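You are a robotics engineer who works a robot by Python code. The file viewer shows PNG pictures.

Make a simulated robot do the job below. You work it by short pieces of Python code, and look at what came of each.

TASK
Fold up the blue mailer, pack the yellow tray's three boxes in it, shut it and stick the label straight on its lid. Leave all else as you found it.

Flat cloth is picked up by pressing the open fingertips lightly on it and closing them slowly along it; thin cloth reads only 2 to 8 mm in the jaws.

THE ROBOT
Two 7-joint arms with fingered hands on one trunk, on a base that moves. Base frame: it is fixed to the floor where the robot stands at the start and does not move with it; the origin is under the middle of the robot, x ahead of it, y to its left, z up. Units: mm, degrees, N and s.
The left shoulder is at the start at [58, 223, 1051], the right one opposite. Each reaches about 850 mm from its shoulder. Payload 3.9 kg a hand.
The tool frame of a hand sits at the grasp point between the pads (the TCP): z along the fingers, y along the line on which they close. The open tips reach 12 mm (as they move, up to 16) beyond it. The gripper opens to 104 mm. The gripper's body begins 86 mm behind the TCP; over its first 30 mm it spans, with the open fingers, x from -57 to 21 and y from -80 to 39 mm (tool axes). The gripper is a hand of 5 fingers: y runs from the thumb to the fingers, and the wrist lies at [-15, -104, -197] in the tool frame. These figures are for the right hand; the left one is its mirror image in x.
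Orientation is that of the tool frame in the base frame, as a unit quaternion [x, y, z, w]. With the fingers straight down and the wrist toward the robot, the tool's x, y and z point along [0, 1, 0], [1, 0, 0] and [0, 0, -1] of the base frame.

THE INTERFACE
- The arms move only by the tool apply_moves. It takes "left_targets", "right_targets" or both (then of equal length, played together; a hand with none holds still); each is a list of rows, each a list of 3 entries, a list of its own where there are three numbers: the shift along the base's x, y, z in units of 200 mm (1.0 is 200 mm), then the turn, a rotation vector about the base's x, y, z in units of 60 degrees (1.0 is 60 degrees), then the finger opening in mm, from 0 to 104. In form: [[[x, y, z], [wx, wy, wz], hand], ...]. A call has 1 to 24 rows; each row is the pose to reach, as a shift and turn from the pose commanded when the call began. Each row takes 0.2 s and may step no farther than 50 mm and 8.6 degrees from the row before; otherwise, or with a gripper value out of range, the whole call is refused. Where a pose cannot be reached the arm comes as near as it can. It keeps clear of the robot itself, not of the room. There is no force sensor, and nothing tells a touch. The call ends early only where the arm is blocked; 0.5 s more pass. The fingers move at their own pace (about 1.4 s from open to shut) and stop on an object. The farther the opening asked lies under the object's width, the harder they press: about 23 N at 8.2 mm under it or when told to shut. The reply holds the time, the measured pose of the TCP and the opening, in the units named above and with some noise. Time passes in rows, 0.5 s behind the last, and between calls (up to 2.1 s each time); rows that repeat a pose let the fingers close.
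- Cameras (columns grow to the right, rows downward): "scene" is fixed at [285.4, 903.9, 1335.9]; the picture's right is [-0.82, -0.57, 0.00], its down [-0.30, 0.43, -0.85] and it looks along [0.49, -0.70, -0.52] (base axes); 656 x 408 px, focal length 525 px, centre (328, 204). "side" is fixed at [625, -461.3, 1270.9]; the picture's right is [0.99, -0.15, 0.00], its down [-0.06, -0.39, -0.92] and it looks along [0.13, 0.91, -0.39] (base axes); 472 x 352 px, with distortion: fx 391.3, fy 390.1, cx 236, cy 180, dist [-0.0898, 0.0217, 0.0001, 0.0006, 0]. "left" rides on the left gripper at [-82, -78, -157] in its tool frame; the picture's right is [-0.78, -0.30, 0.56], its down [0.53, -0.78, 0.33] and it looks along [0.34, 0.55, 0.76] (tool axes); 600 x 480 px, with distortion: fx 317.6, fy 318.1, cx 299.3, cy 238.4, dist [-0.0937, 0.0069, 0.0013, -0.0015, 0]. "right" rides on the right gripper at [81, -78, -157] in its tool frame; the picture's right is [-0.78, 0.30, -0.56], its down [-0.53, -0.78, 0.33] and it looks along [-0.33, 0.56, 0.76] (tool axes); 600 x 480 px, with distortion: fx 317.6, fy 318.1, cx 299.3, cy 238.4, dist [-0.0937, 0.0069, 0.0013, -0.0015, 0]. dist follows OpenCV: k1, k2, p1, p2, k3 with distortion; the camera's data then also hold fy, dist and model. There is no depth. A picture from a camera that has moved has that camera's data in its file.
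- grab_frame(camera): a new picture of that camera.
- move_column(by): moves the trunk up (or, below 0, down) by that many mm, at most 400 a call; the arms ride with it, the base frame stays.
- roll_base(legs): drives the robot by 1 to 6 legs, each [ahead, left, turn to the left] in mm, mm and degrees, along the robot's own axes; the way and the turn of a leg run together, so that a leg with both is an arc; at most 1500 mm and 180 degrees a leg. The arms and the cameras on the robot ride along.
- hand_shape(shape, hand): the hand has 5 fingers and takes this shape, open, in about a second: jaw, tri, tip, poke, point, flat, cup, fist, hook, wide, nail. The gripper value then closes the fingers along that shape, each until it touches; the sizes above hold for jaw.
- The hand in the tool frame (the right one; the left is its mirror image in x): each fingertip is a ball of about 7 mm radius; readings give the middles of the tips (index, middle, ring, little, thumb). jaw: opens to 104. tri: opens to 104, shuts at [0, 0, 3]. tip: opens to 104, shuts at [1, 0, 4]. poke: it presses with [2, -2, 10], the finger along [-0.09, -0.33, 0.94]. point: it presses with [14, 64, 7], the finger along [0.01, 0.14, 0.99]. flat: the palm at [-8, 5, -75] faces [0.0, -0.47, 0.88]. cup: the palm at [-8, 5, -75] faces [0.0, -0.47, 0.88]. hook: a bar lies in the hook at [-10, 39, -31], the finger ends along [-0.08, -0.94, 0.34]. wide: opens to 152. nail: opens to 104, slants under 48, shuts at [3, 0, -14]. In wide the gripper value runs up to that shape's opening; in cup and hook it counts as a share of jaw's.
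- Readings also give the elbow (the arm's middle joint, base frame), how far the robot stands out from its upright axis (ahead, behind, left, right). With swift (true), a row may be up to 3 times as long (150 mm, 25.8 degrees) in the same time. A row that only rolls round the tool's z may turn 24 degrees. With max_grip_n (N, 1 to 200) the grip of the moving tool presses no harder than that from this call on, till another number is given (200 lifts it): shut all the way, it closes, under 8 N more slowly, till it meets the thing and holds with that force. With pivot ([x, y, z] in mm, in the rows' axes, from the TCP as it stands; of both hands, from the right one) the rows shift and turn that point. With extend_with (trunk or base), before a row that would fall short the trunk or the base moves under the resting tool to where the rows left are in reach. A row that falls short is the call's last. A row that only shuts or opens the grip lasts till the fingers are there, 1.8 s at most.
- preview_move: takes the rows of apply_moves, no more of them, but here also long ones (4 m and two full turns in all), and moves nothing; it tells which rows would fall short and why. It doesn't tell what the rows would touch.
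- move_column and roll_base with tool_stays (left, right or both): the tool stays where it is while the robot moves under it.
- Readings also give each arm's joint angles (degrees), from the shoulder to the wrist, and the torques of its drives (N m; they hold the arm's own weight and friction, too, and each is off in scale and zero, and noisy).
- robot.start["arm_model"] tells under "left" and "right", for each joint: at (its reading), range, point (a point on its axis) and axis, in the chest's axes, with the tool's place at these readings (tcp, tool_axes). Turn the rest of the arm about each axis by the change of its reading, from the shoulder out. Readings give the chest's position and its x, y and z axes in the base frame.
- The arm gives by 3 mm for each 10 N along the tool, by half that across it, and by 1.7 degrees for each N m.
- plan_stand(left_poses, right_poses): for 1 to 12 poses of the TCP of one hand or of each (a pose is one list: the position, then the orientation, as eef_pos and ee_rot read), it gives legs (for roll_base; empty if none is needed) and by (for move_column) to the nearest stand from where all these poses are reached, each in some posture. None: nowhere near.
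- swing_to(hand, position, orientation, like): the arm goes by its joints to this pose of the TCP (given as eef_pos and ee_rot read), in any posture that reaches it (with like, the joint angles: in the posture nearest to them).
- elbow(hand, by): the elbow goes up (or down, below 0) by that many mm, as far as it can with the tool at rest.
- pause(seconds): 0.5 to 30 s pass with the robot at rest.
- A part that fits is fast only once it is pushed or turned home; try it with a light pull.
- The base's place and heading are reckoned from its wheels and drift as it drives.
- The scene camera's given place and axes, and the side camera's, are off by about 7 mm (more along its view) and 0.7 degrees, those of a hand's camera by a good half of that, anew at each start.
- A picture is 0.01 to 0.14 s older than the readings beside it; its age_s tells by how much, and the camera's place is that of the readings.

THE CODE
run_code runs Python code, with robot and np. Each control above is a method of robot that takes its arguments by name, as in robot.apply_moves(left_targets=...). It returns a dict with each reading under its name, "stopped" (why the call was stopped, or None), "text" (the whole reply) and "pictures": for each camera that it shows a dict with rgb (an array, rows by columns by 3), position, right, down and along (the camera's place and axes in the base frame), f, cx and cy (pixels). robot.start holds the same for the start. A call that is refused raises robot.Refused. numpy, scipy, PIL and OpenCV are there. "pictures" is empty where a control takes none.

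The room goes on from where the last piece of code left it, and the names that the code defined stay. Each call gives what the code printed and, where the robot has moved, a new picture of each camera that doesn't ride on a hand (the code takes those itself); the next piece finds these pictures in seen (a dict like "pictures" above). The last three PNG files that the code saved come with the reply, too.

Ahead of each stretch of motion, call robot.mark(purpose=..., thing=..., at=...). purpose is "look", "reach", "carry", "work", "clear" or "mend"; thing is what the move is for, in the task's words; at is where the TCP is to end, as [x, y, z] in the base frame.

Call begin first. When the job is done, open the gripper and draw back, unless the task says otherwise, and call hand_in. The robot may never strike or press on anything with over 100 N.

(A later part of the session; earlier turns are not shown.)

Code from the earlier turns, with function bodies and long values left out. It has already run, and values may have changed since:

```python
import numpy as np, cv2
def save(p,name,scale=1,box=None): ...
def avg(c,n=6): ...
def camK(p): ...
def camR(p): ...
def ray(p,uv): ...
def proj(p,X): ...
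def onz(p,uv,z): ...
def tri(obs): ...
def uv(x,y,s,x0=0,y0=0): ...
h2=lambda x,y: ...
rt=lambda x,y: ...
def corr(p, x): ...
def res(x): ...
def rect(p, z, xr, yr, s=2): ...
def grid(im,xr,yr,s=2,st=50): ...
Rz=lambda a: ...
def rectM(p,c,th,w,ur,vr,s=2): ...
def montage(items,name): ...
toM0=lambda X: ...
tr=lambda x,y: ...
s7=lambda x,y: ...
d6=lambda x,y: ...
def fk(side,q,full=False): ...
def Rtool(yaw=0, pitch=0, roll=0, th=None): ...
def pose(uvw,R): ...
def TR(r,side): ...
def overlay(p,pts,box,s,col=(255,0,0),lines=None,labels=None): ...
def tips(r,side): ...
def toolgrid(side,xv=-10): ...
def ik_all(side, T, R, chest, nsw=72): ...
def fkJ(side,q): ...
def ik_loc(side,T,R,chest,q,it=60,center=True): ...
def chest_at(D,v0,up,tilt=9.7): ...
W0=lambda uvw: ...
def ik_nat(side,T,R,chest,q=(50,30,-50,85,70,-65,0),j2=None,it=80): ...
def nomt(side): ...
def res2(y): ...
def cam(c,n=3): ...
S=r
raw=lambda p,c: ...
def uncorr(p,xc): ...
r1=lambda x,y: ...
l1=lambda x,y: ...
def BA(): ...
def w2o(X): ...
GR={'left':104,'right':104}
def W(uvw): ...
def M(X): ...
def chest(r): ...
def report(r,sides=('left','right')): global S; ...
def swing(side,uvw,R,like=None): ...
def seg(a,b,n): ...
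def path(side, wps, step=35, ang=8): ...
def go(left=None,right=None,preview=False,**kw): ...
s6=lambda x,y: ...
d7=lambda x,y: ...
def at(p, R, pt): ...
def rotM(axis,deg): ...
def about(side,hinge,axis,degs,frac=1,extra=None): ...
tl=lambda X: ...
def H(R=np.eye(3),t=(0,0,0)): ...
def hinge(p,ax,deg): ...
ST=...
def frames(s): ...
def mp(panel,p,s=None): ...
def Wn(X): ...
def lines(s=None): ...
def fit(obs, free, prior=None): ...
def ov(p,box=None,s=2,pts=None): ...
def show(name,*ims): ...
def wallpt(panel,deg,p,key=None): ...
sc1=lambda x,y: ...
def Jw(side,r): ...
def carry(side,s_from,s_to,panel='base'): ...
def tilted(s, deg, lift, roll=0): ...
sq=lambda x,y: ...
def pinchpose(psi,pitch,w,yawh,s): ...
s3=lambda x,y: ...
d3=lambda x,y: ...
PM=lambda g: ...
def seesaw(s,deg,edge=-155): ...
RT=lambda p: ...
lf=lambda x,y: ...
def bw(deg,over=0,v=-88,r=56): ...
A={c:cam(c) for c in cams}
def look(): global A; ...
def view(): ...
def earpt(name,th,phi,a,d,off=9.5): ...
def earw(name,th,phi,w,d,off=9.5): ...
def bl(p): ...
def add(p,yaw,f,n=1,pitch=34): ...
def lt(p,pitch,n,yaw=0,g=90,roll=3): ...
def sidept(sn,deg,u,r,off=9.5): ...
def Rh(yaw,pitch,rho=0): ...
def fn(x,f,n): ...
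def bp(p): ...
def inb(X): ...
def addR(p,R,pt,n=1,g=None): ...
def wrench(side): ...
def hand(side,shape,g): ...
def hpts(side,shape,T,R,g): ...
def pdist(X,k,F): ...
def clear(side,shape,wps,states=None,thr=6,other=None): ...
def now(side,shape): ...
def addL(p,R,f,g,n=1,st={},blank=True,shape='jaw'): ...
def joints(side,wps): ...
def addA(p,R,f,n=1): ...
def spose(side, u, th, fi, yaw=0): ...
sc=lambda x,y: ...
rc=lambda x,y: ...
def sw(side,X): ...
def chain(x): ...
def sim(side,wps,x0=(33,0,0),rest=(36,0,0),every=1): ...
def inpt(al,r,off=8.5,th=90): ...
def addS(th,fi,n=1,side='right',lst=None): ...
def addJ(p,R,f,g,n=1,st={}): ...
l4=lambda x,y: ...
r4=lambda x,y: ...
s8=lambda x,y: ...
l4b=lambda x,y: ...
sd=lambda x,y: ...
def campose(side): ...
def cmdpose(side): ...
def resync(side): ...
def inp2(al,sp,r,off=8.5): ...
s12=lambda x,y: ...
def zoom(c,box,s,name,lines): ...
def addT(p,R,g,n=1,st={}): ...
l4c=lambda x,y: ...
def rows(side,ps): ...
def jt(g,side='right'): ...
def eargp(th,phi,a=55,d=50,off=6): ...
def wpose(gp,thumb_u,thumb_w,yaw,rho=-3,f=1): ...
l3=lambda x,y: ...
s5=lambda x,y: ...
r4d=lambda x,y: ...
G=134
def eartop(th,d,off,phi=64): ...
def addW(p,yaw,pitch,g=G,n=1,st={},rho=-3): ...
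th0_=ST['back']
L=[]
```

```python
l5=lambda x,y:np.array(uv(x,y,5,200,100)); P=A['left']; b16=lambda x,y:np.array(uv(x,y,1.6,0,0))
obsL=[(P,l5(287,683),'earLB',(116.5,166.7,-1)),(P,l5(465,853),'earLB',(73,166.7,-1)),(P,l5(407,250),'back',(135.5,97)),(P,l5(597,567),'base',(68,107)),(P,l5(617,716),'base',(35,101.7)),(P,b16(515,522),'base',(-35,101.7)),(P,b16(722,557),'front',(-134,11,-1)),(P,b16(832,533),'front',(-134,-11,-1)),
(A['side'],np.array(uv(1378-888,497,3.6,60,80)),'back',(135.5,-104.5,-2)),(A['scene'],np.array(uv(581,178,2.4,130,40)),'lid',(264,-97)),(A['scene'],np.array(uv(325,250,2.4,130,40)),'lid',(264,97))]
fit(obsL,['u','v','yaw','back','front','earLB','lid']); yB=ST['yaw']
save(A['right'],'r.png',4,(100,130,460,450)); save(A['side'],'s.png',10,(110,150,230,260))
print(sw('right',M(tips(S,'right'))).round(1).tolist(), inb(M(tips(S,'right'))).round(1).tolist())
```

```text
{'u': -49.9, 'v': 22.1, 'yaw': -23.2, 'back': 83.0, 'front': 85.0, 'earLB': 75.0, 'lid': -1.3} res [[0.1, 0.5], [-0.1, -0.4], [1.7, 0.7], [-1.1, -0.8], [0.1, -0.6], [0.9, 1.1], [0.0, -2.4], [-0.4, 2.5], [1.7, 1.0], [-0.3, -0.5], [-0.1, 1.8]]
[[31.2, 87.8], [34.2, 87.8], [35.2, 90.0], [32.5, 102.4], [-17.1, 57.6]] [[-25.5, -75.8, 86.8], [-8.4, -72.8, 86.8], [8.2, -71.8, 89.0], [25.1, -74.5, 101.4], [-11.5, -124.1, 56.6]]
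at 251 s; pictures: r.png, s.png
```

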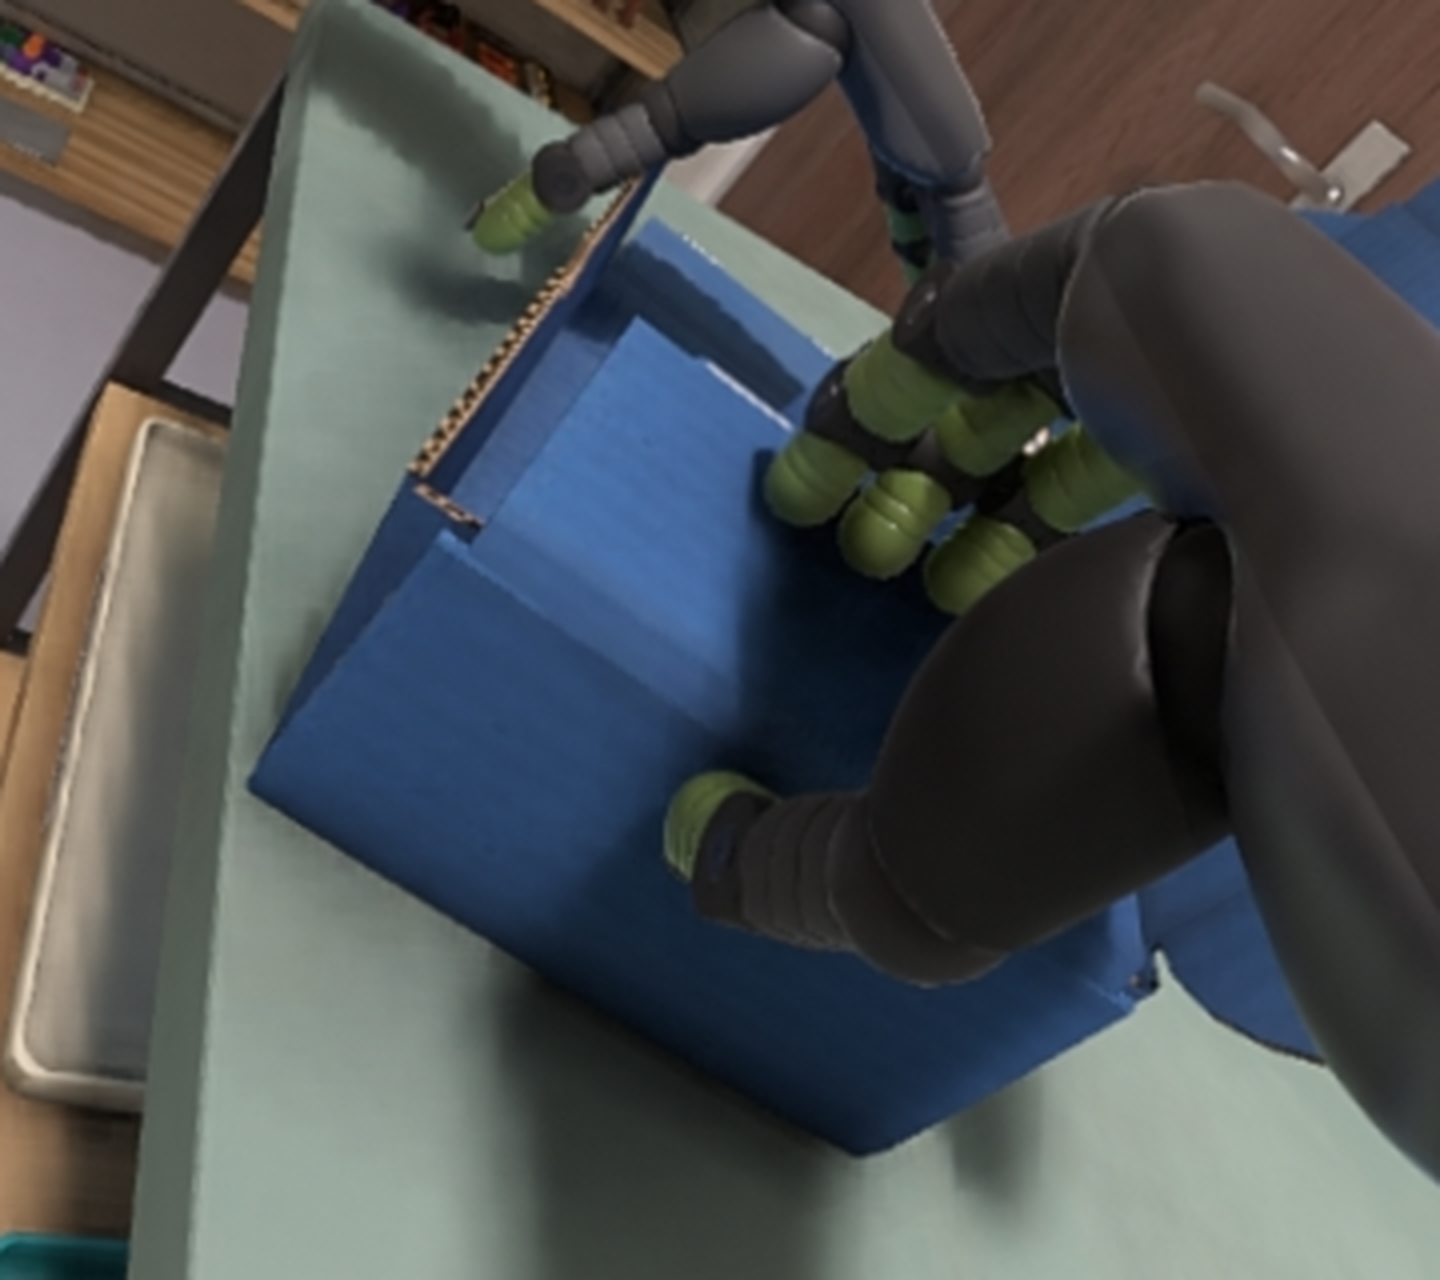

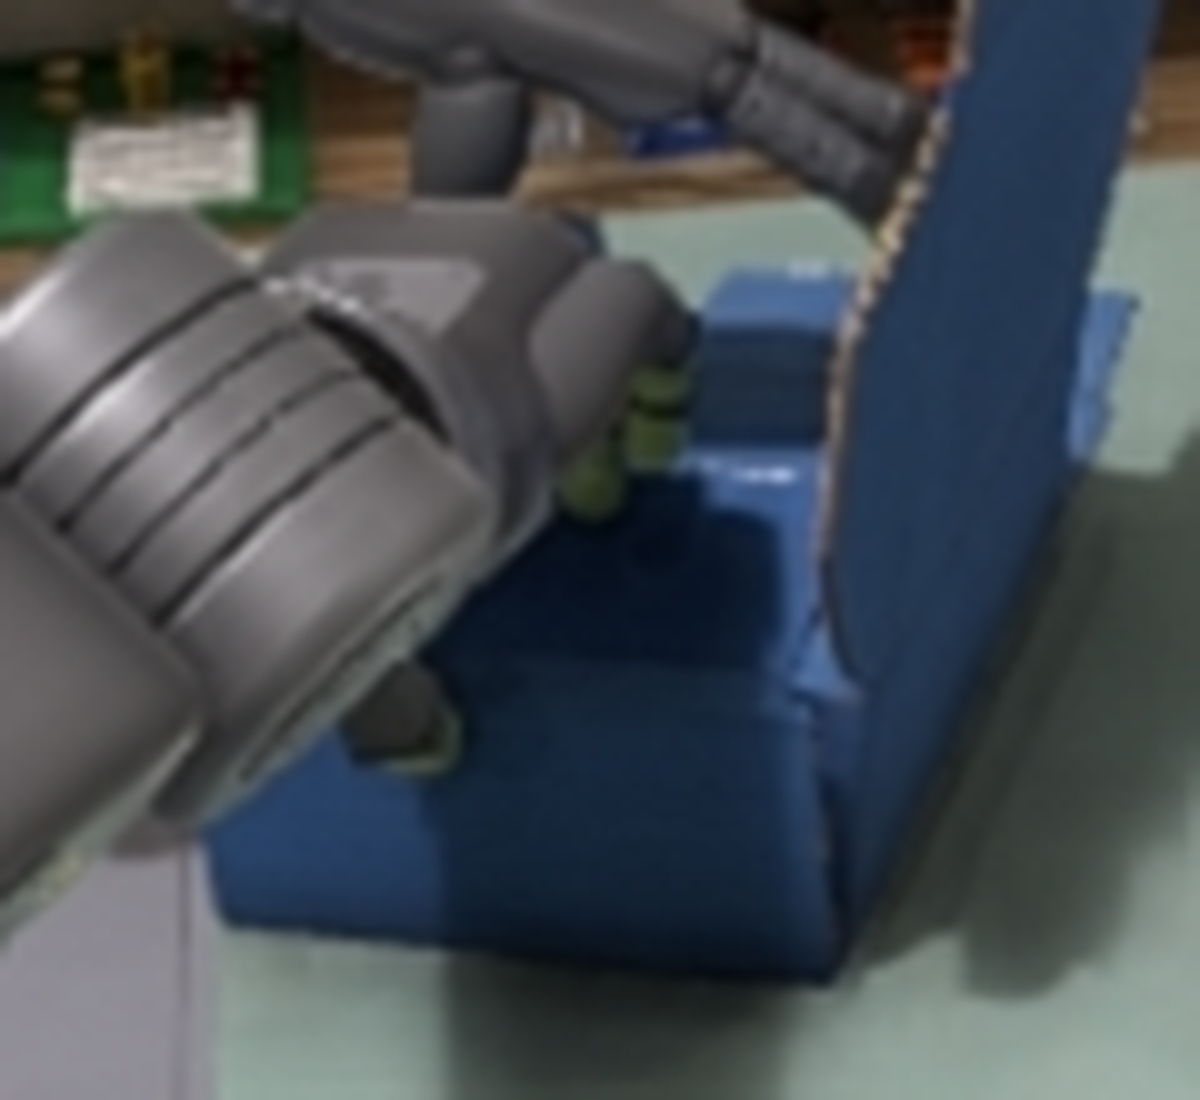

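```python
STL=dict(ST)
L=[];SS=[]; addW([36,120,48.5],22,9,G,3)
Rc=A['right']
obsR=[(Rc,r4d(638,318),'inR',(-60,-248,-2)),(Rc,r4d(445,530),'outR',(-68,-176,-2)),(Rc,r4d(248,785),'outR',(-68,-107,-2)),(Rc,r4d(862,1158),'outR',(68,-107,-2)),(Rc,r4d(1135,1008),'outR',(68,-176,-2)),(Rc,r4d(410,470),'front',(-134,-104.5,-2)),(Rc,r4d(1158,990),'back',(135.5,-104.5,-2)),(Rc,r4d(655,218),'inL',(-60,248))]
ST.update(spR=20,inR=62)
fit(obsR,['u','v','yaw','outR','inR','front','back'])
print(sw('right',M(tips(S,'right'))).round(1).tolist(), inb(M(tips(S,'right'))).round(1).tolist(), chain((ST['outR'],ST['spR'],ST['inR'])).round(1).tolist())
ST.update(u=(ST['u']+STL['u'])/2,v=(ST['v']+STL['v'])/2,yaw=-23.6)
print(sw('right',M(tips(S,'right'))).round(1).tolist())
U=-9
Rr=[]; addS((-9.5,57),(41.5,86.5),3); print(Rr[0][2],GR)
Rr[0]=(Rr[0][0],Rr[0][1],GR['right'],3)
robot.mark(purpose='work',thing='blue mailer: square the right outer wall',at=W(Rr[-1][0]).tolist())
r=go(left=L,right=Rr)
print(sw('right',M(tips(S,'right'))).round(1).tolist(), inb(M(tips(S,'right'))).round(1).tolist()); print(inb(M(tips(S,'left'))).round(1).tolist())
ST.update(outR=90,back=86,front=86)
look()
```

```text
[[42.1, 103.6, 50.6], [36.0, 120.0, 48.5], [30.0, 134.4, 51.0], [-95.6, 54.2, 27.7]]
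{'u': -52.3, 'v': 22.6, 'yaw': -23.2, 'outR': 84.4, 'inR': 71.1, 'front': 84.6, 'back': 83.6} res [[0.4, 0.3], [-0.7, -0.4], [-1.5, -1.1], [1.8, 0.6], [1.7, -0.1], [-0.1, 0.2], [1.1, -1.2], [-0.3, 0.3]]
[[31.7, 87.8], [34.8, 87.8], [35.7, 90.0], [33.1, 102.4], [-16.6, 57.6]] [[-23.0, -75.3, 86.8], [-5.9, -72.2, 86.8], [10.7, -71.3, 89.0], [27.6, -73.9, 101.4], [-9.0, -123.6, 56.6]] [[0.0, 0.0], [-6.7, 68.7], [-5.0, 75.5], [60.8, 80.6]]
[[31.3, 87.8], [34.4, 87.8], [35.5, 90.0], [33.0, 102.4], [-16.9, 57.6]]
43.91731494221372 {'left': 134.0, 'right': 43.23443998185266}
left tcp [-43.64 108.9   35.21] err [-2.54  1.2   1.74] 0.7deg g 134.9 q [ 18.  17. -31. 125.  -0. -88.  36.] tq [9.7, 0.44, 2.54, 4.18, -0.23, 0.52, -0.15]
   tips [[27.3, 100.8, 53.7], [28.8, 118.9, 51.6], [29.4, 135.6, 54.9], [21.9, 151.8, 72.8], [-121.1, 111.5, 30.3]]
right tcp [-97.35 -59.24  74.41] err [-1.06 -0.65 -0.41] 0.3deg g 44.7 q [ 26.  50. -42. 122.  78. -35. -27.] tq [8.8, 5.97, 4.3, 5.11, 0.41, 0.97, 0.07]
   tips [[-93.6, -32.7, 86.2], [-76.6, -39.4, 86.8], [-62.7, -46.7, 88.4], [-49.6, -57.6, 100.8], [-106.6, -81.2, 56.0]]
  >> left joints allow a turn about the tool's z of: [250.0, -60.0]
  >> right joints allow a turn about the tool's z of: [120.0, -260.0]
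[[39.5, 87.2], [40.2, 87.8], [39.1, 89.4], [34.3, 101.8], [-10.1, 57.0]] [[-16.9, -67.5, 86.2], [1.4, -66.8, 86.8], [17.0, -67.9, 88.4], [33.4, -72.7, 100.8], [-9.4, -117.1, 56.0]]
[[40.4, 103.2, 53.7], [34.6, 120.4, 51.6], [28.4, 136.0, 54.9], [15.1, 147.8, 72.8], [-99.8, 53.7, 30.3]]
at 252 s; pictures: scene, side, a.png, b.png
```

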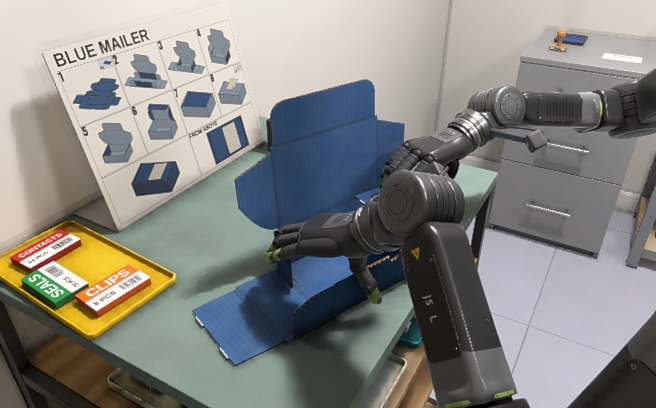

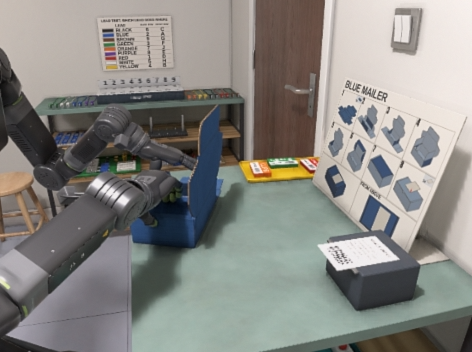

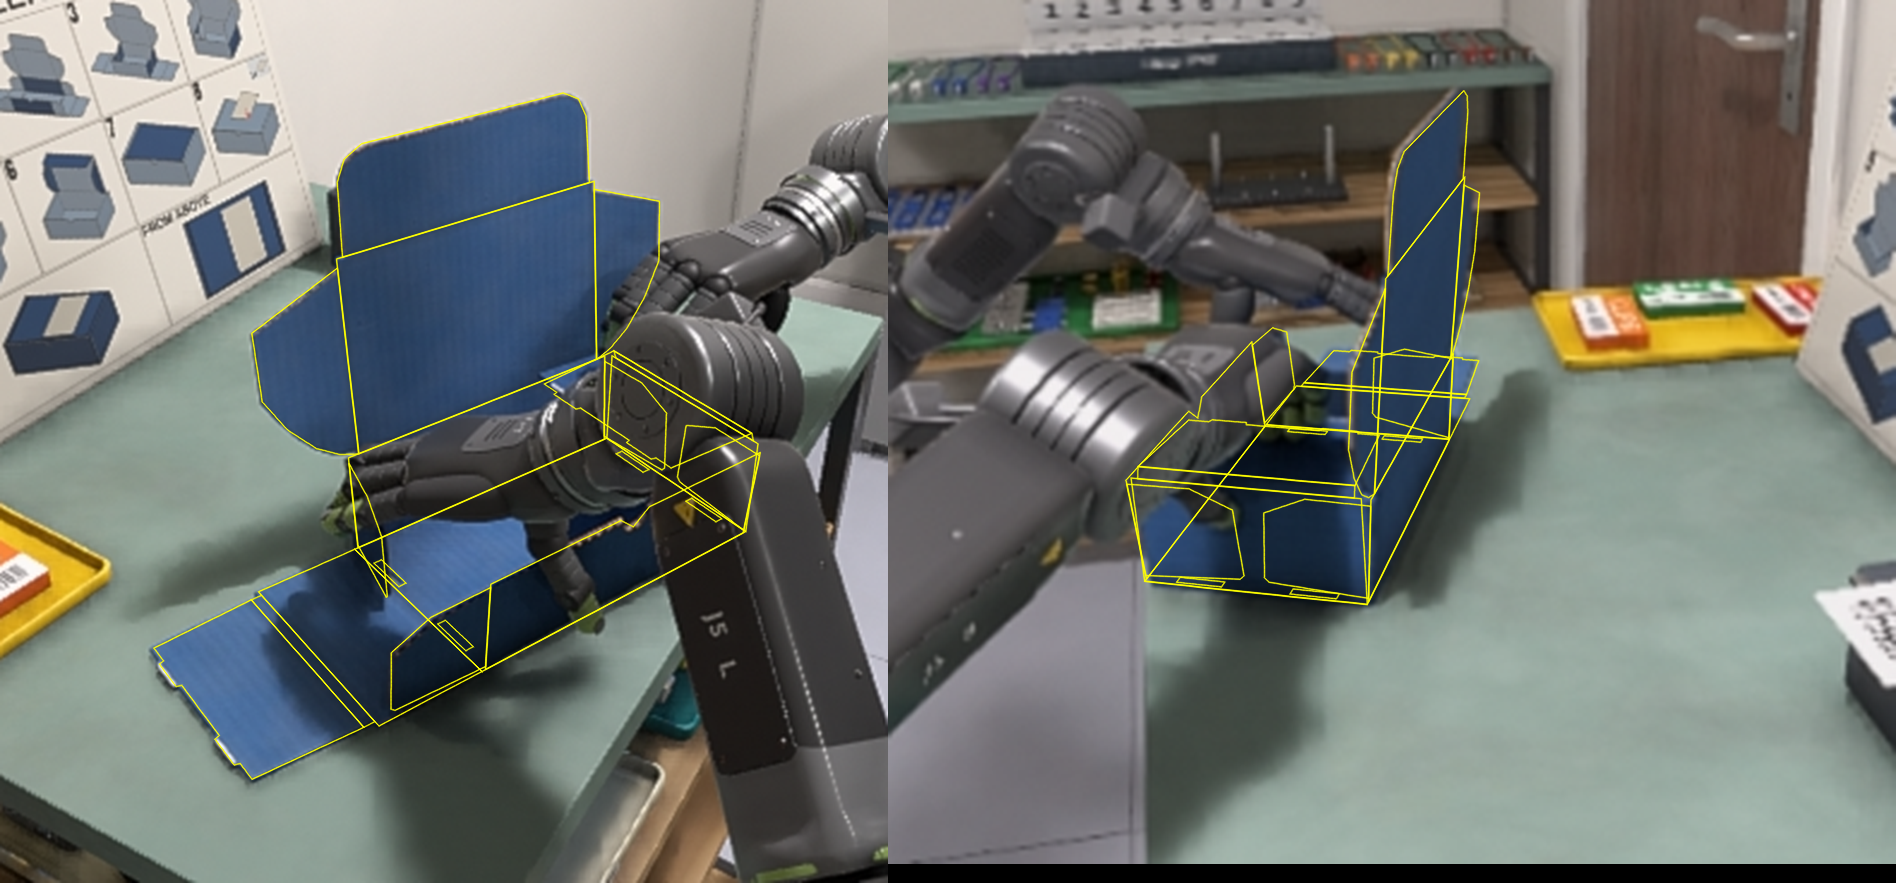

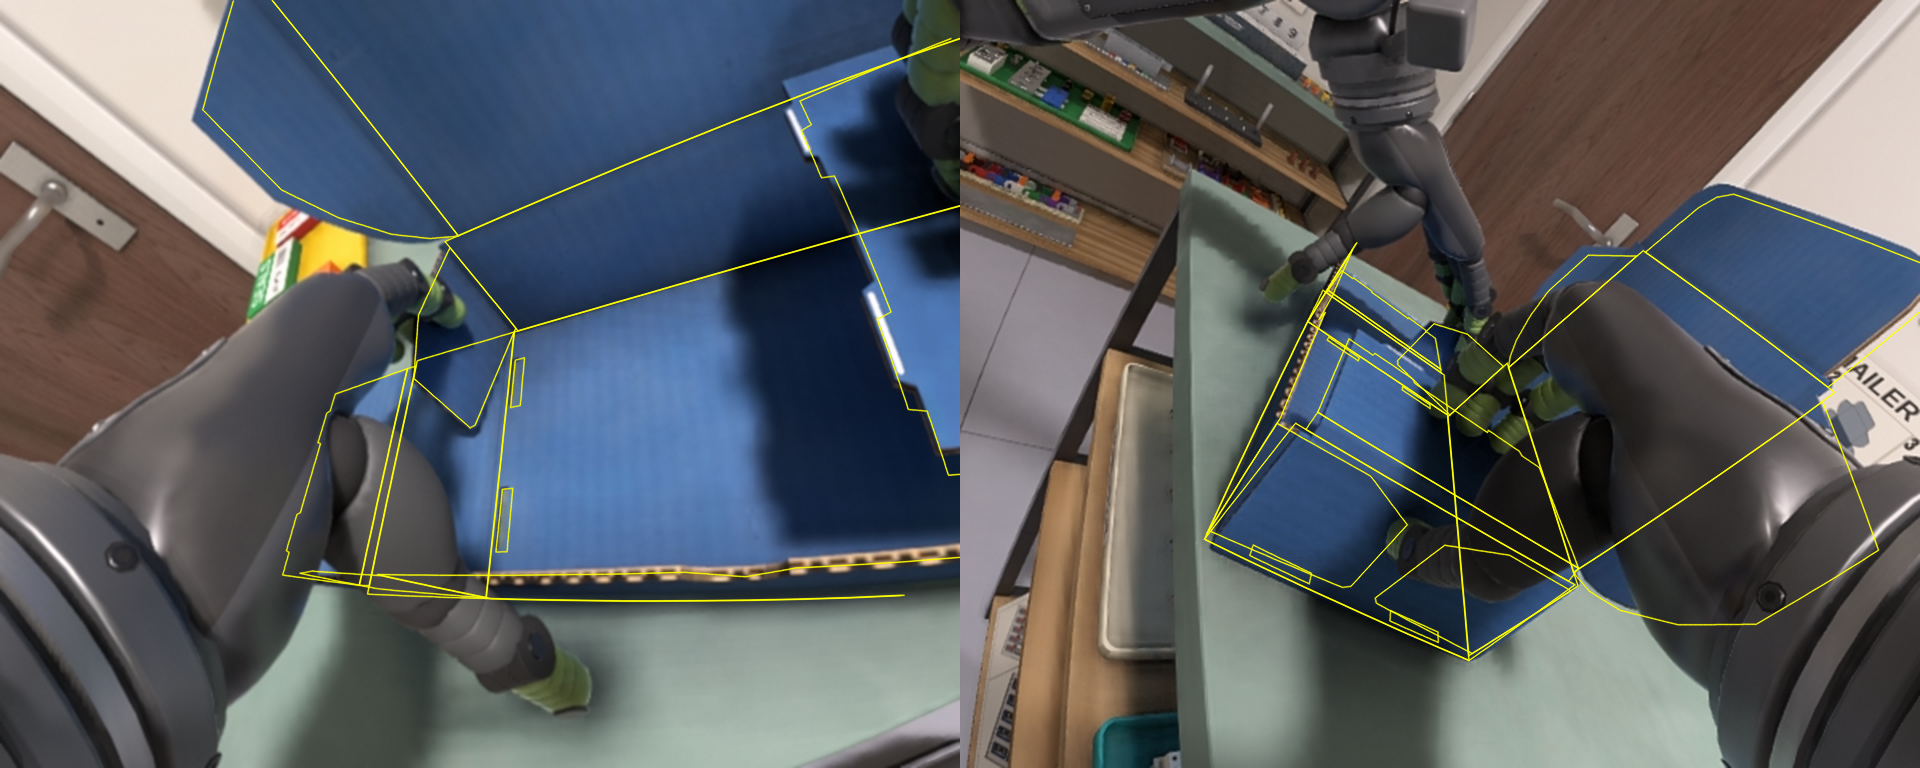

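```python
Rr=[]
for al,sp,r_,wt in [(98,25,36.5,56),(115,35,34,53),(132,45,31.5,49)]: addS((-9.5,wt),inp2(al,sp,r_)); print(inp2(al,sp,r_).round(1),round(Rr[-1][2],1))
robot.mark(purpose='work',thing='blue mailer: roll the right inner wall over the ears',at=W(Rr[-1][0]).tolist())
r=go(right=Rr[:2])
wrench('right')
tp=sw('right',M(tips(S,'right'))); print(tp.round(1).tolist())
ST.update(outR=90,spR=35,inR=80)
look()
```

```text
[40.3 77.7] 39.3
[38.4 67.1] 34.9
[34.  58.2] 29.5
left tcp [-43.94 108.92  34.71] err [-2.84  1.22  1.24] 0.6deg g 134.2 q [ 18.  17. -31. 125.  -0. -88.  36.] tq [9.62, 0.89, 2.92, 3.74, -0.35, 0.53, -0.11]
   tips [[27.2, 102.0, 53.8], [28.7, 119.0, 51.5], [29.2, 135.5, 54.1], [21.8, 151.7, 72.0], [-119.3, 110.2, 30.3]]
right tcp [-96.88 -59.58  64.51] err [-0.27 -0.26  1.15] 0.3deg g 38.1 q [ 35.  46. -46. 122.  67. -51. -12.] tq [9.05, 4.87, 3.81, 4.63, 0.24, 0.6, 0.12]
   tips [[-93.5, -35.3, 68.4], [-76.0, -39.6, 69.4], [-63.7, -51.1, 70.6], [-50.1, -58.5, 83.1], [-105.8, -79.4, 56.2]]
  >> right joints allow a turn about the tool's z of: [100.0, -190.0]
right rot [-0.26  0.11 -0.04] M [-0.16  0.06 -0.02] F [-1.3 -0.7  3.8]
[[37.2, 69.4], [40.2, 70.4], [34.6, 71.6], [33.2, 84.1], [-8.1, 57.2]]
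at 253 s; pictures: scene, side, a.png, b.png
```

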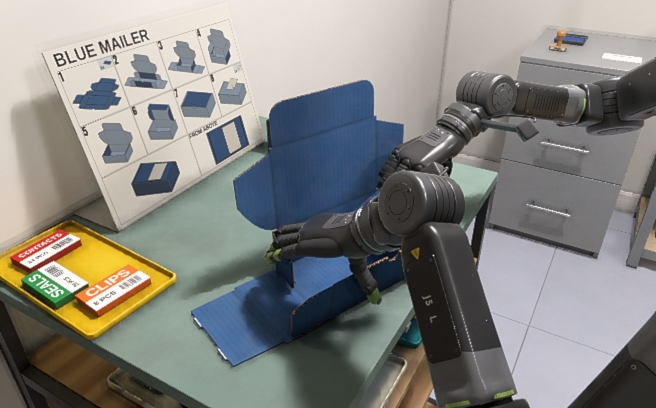

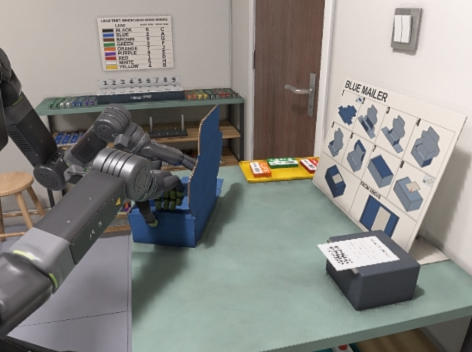

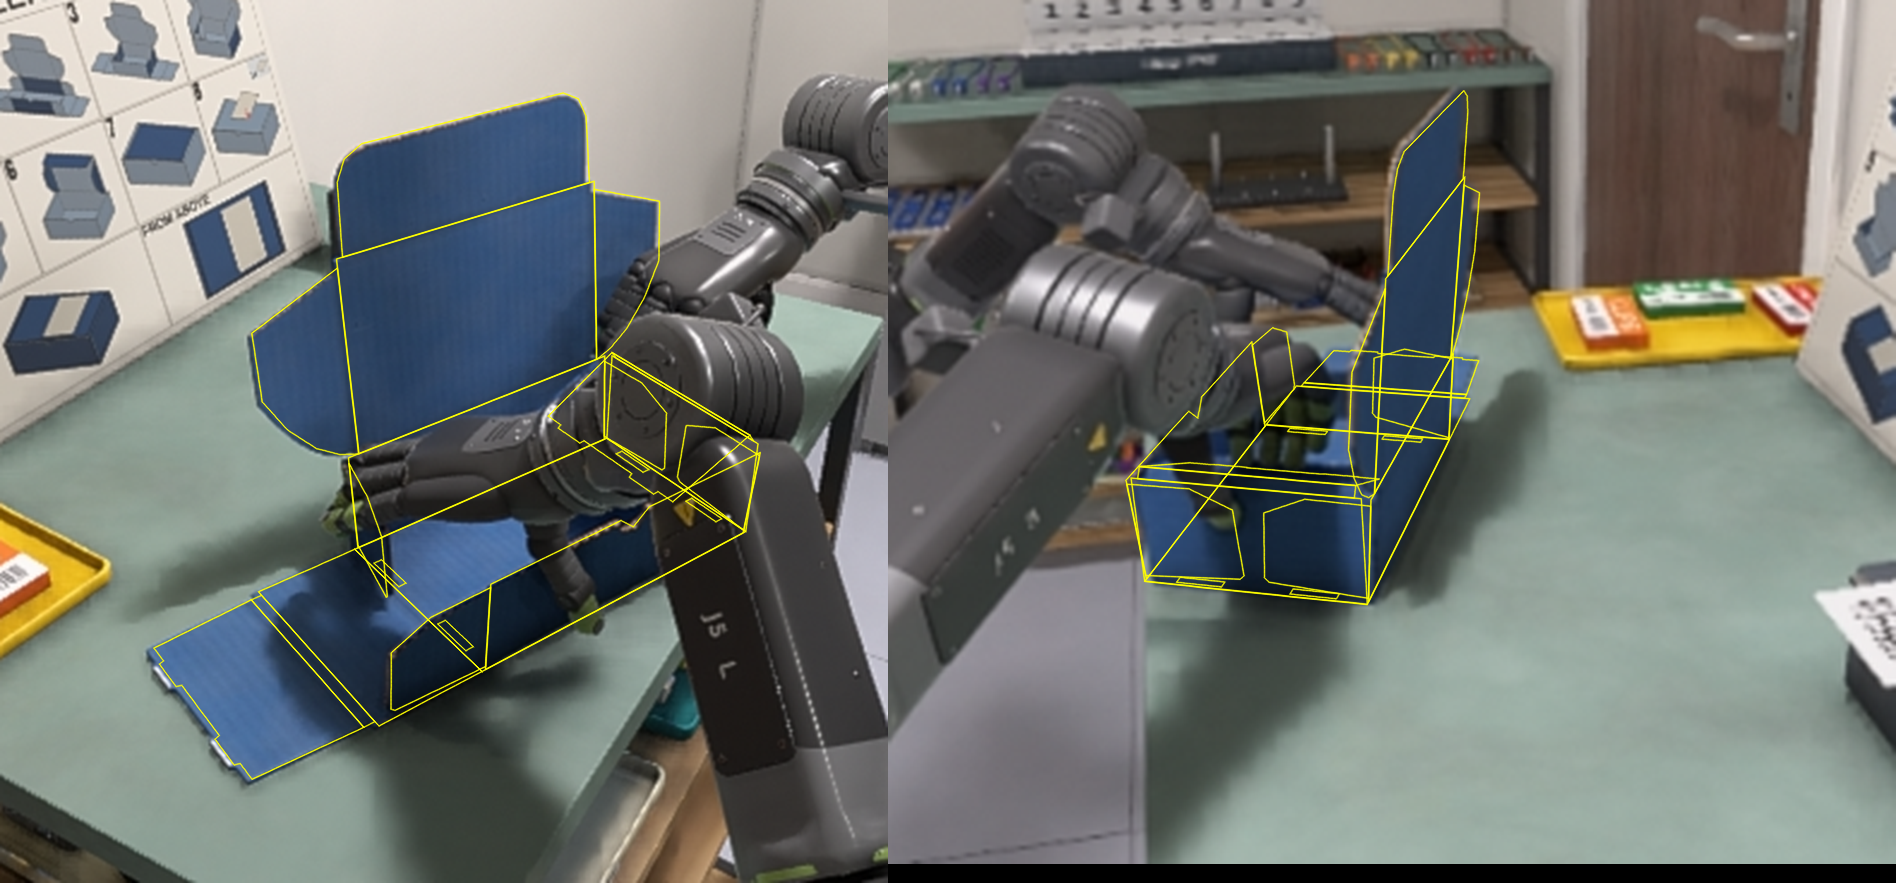

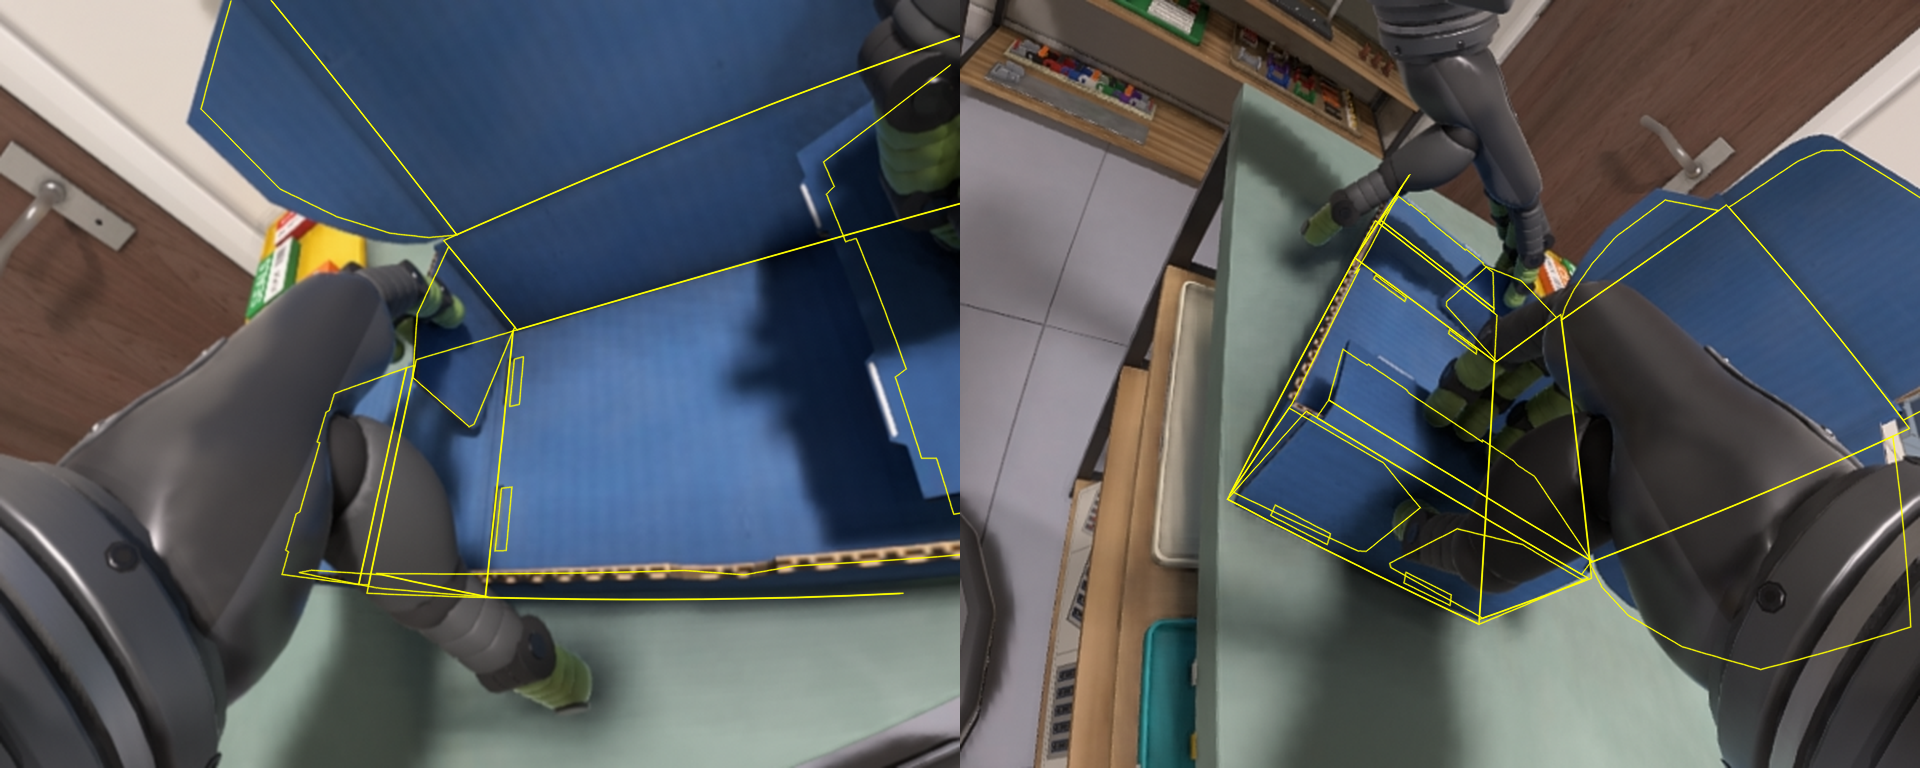

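```python
d=bp([0,2,0])-bp([0,0,0]); ST.update(u=ST['u']+d[0],v=ST['v']+d[1])
Rr=[]
for al,sp,r_,wt in [(128,45,32.5,50),(145,58,31,46),(160,70,30.5,43),(170,78,31,41),(178,85,32,39)]: addS((-9,wt),inp2(al,sp,r_,8)); print(inp2(al,sp,r_,8).round(1),round(Rr[-1][2],1))
Rr[-1]=Rr[-1][:3]+(2,)
robot.mark(purpose='work',thing='blue mailer: roll the right inner wall down against the ears',at=W(Rr[-1][0]).tolist())
r=go(right=Rr)
wrench('right')
tp=sw('right',M(tips(S,'right'))); print(tp.round(1).tolist())
ST.update(outR=90,spR=85,inR=92)
look(); save(A['left'],'l.png',4,(400,0,600,400))
```

```text
[35.5 59.2] 30.4
[30.3 50.9] 24.6
[24.5 44.5] 18.6
[20.1 40.3] 14.1
[16.1 36.9] 10.2
left tcp [-41.47 109.61  33.61] err [-0.37  1.92  0.14] 0.5deg g 133.9 q [ 18.  17. -31. 125.   0. -88.  36.] tq [9.58, 0.1, 2.89, 4.28, -0.47, 0.71, -0.11]
   tips [[30.2, 103.1, 53.3], [31.3, 119.4, 50.3], [31.6, 136.4, 52.9], [24.2, 152.6, 70.8], [-115.9, 111.3, 28.9]]
right tcp [-98.47 -65.27  41.71] err [1.23 1.13 0.33] 0.4deg g 22.4 q [ 46.  38. -54. 118.  62. -73.  -3.] tq [10.55, 4.44, 4.44, 4.8, 0.17, 0.36, 0.12]
   tips [[-97.0, -47.4, 36.4], [-81.5, -52.4, 37.8], [-65.2, -56.8, 40.5], [-53.0, -66.0, 53.3], [-103.4, -77.0, 39.7]]
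  >> right joints allow a turn about the tool's z of: [80.0, -190.0]
right rot [-0.39  0.08  0.19] M [-0.23  0.05  0.11] F [8.2 7.5 0.9]
[[22.7, 37.4], [24.3, 38.8], [26.8, 41.5], [23.2, 54.3], [-7.0, 40.7]]
at 256 s; pictures: scene, side, a.png, b.png, l.png
```

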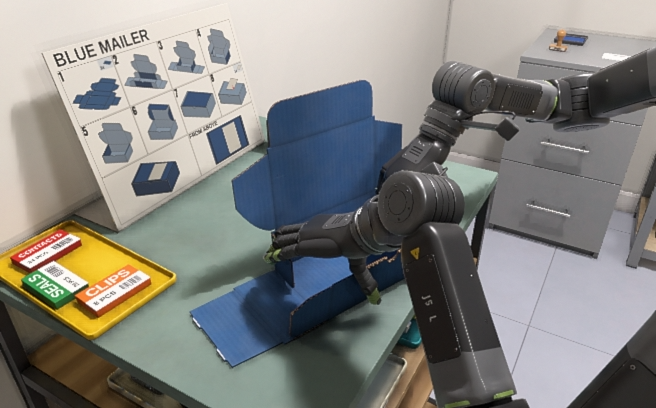

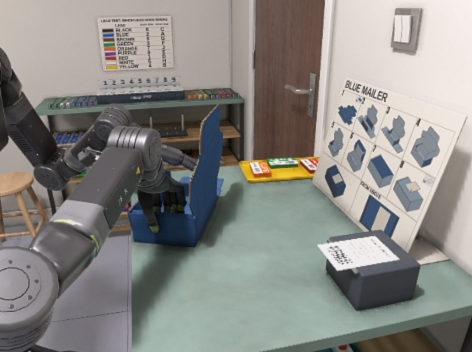

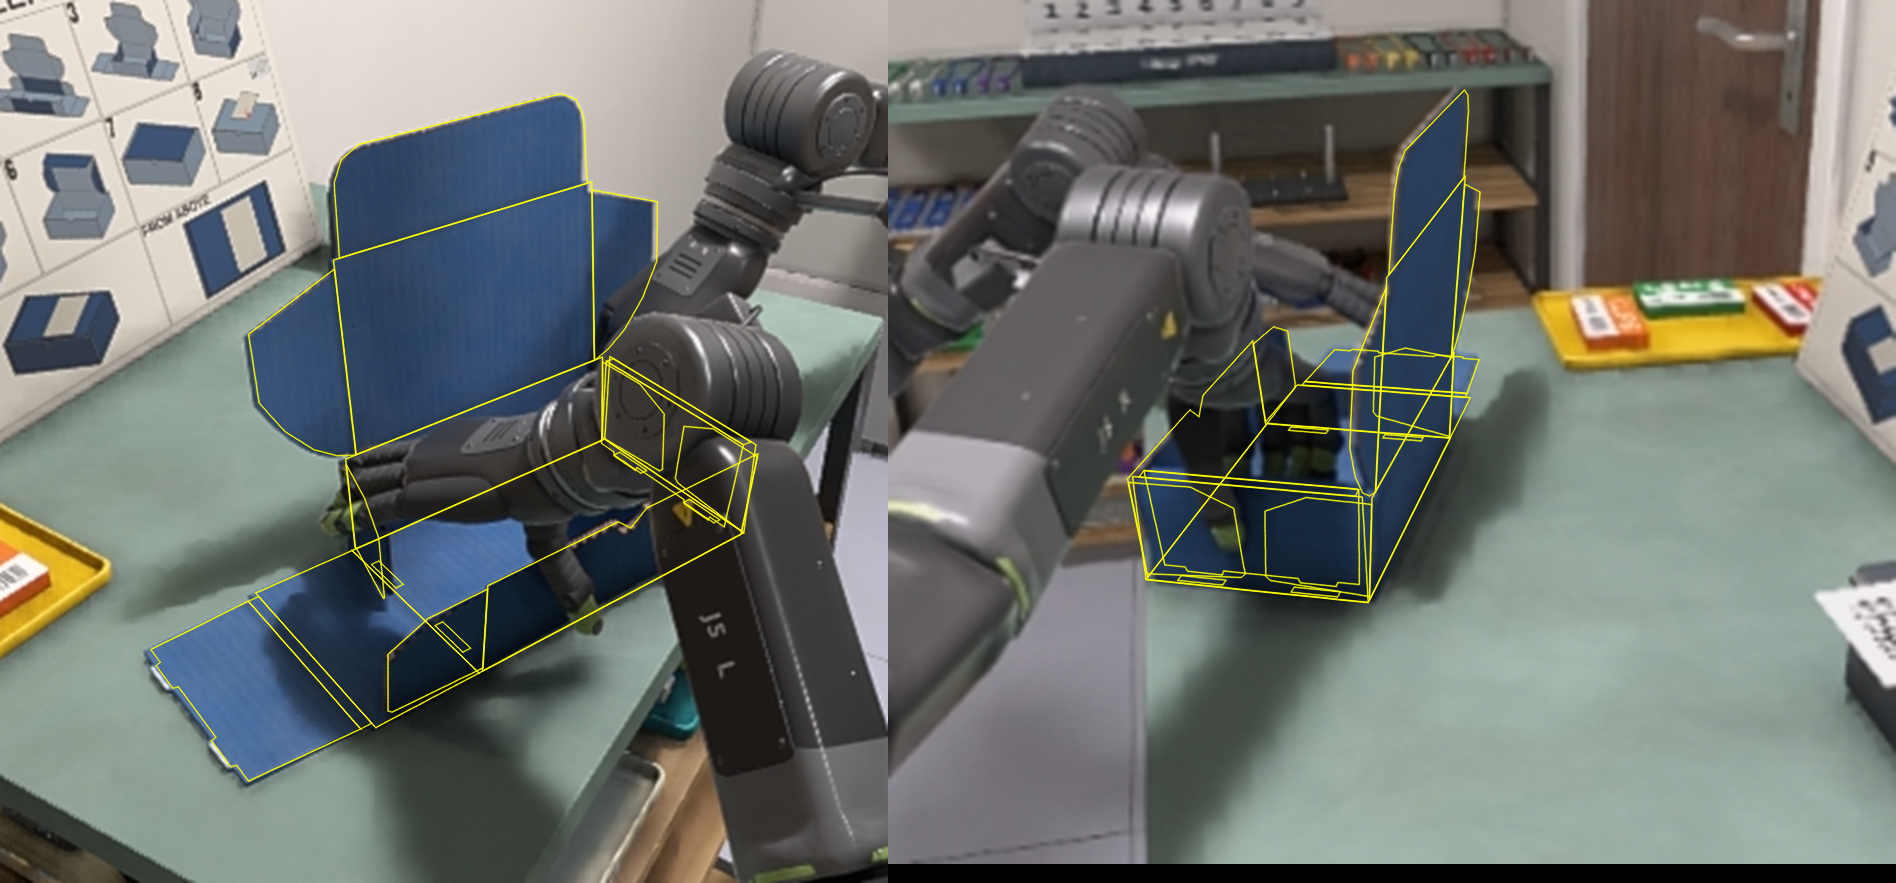

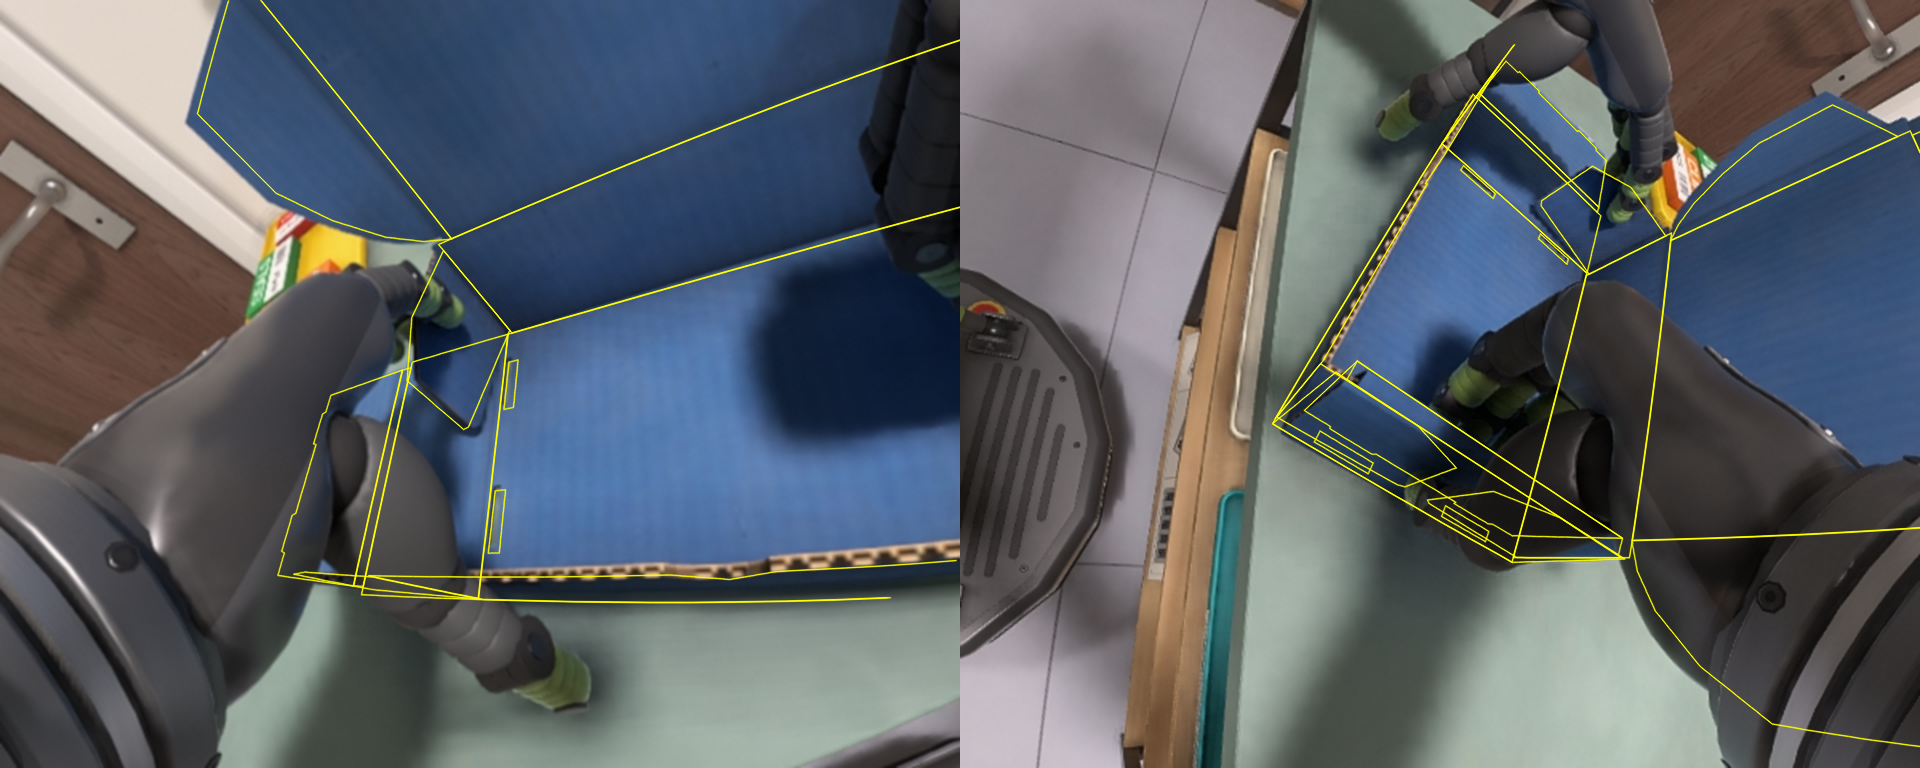

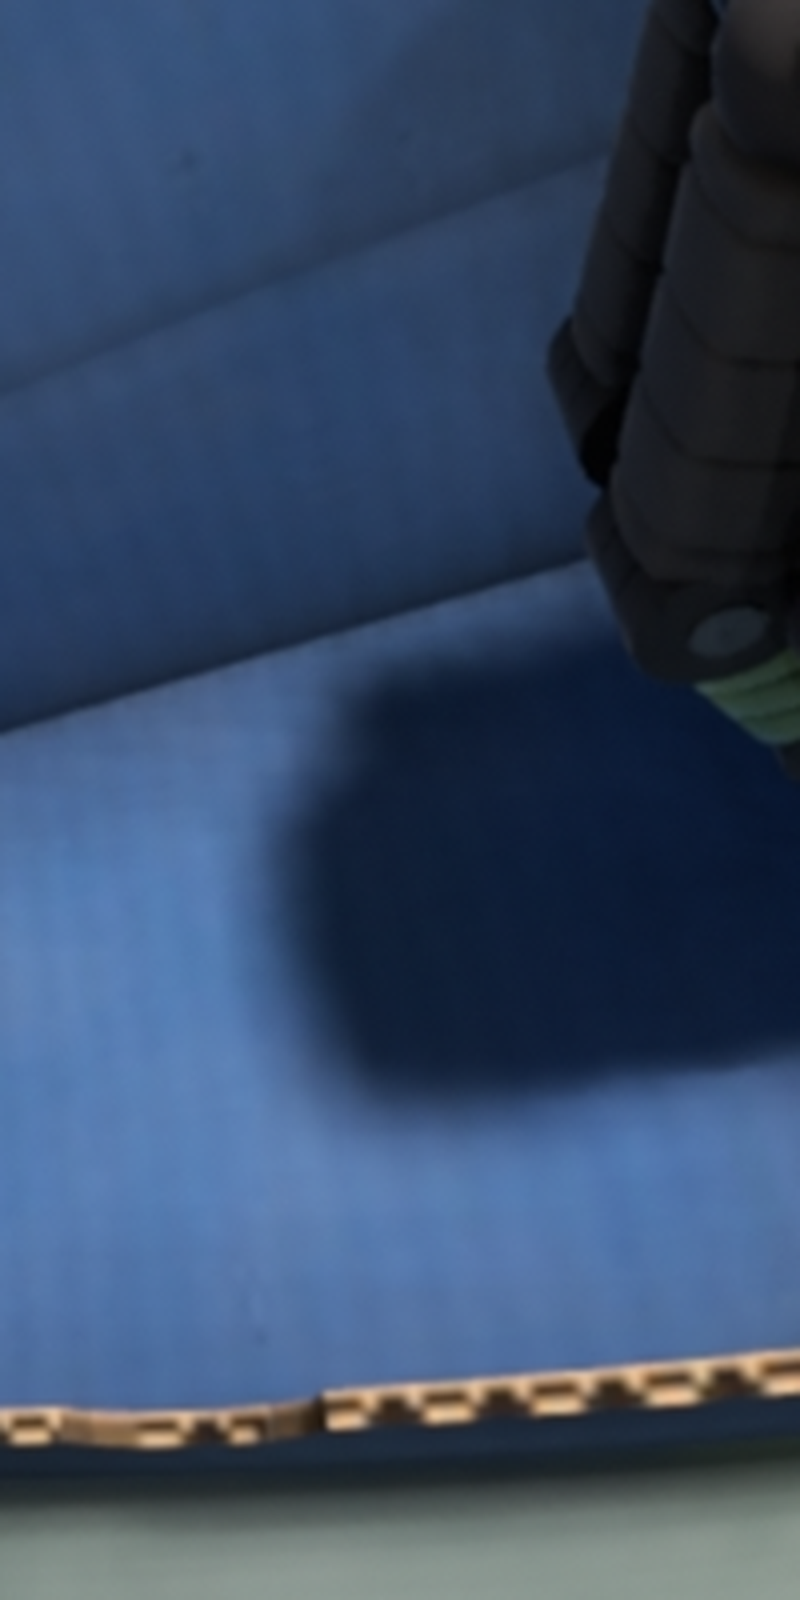

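```python
save(A['right'],'r.png',6,(180,180,440,380))
def gam(p,g=0.6): return (255*(p['rgb']/255.)**g).astype(np.uint8)
save(gam(A['right']),'r2.png',10,(190,205,330,335))
save(gam(A['side']),'s.png',10,(110,150,230,260))
print(S['right_fingertips'])
```

```text
[[5.8, 17.2, 4.5], [-10.5, 18.7, 3.1], [-27.2, 21.0, 0.3], [-42.0, 16.8, -12.3], [-0.1, -12.6, 2.6]]
at 256 s; pictures: r.png, r2.png, s.png
```

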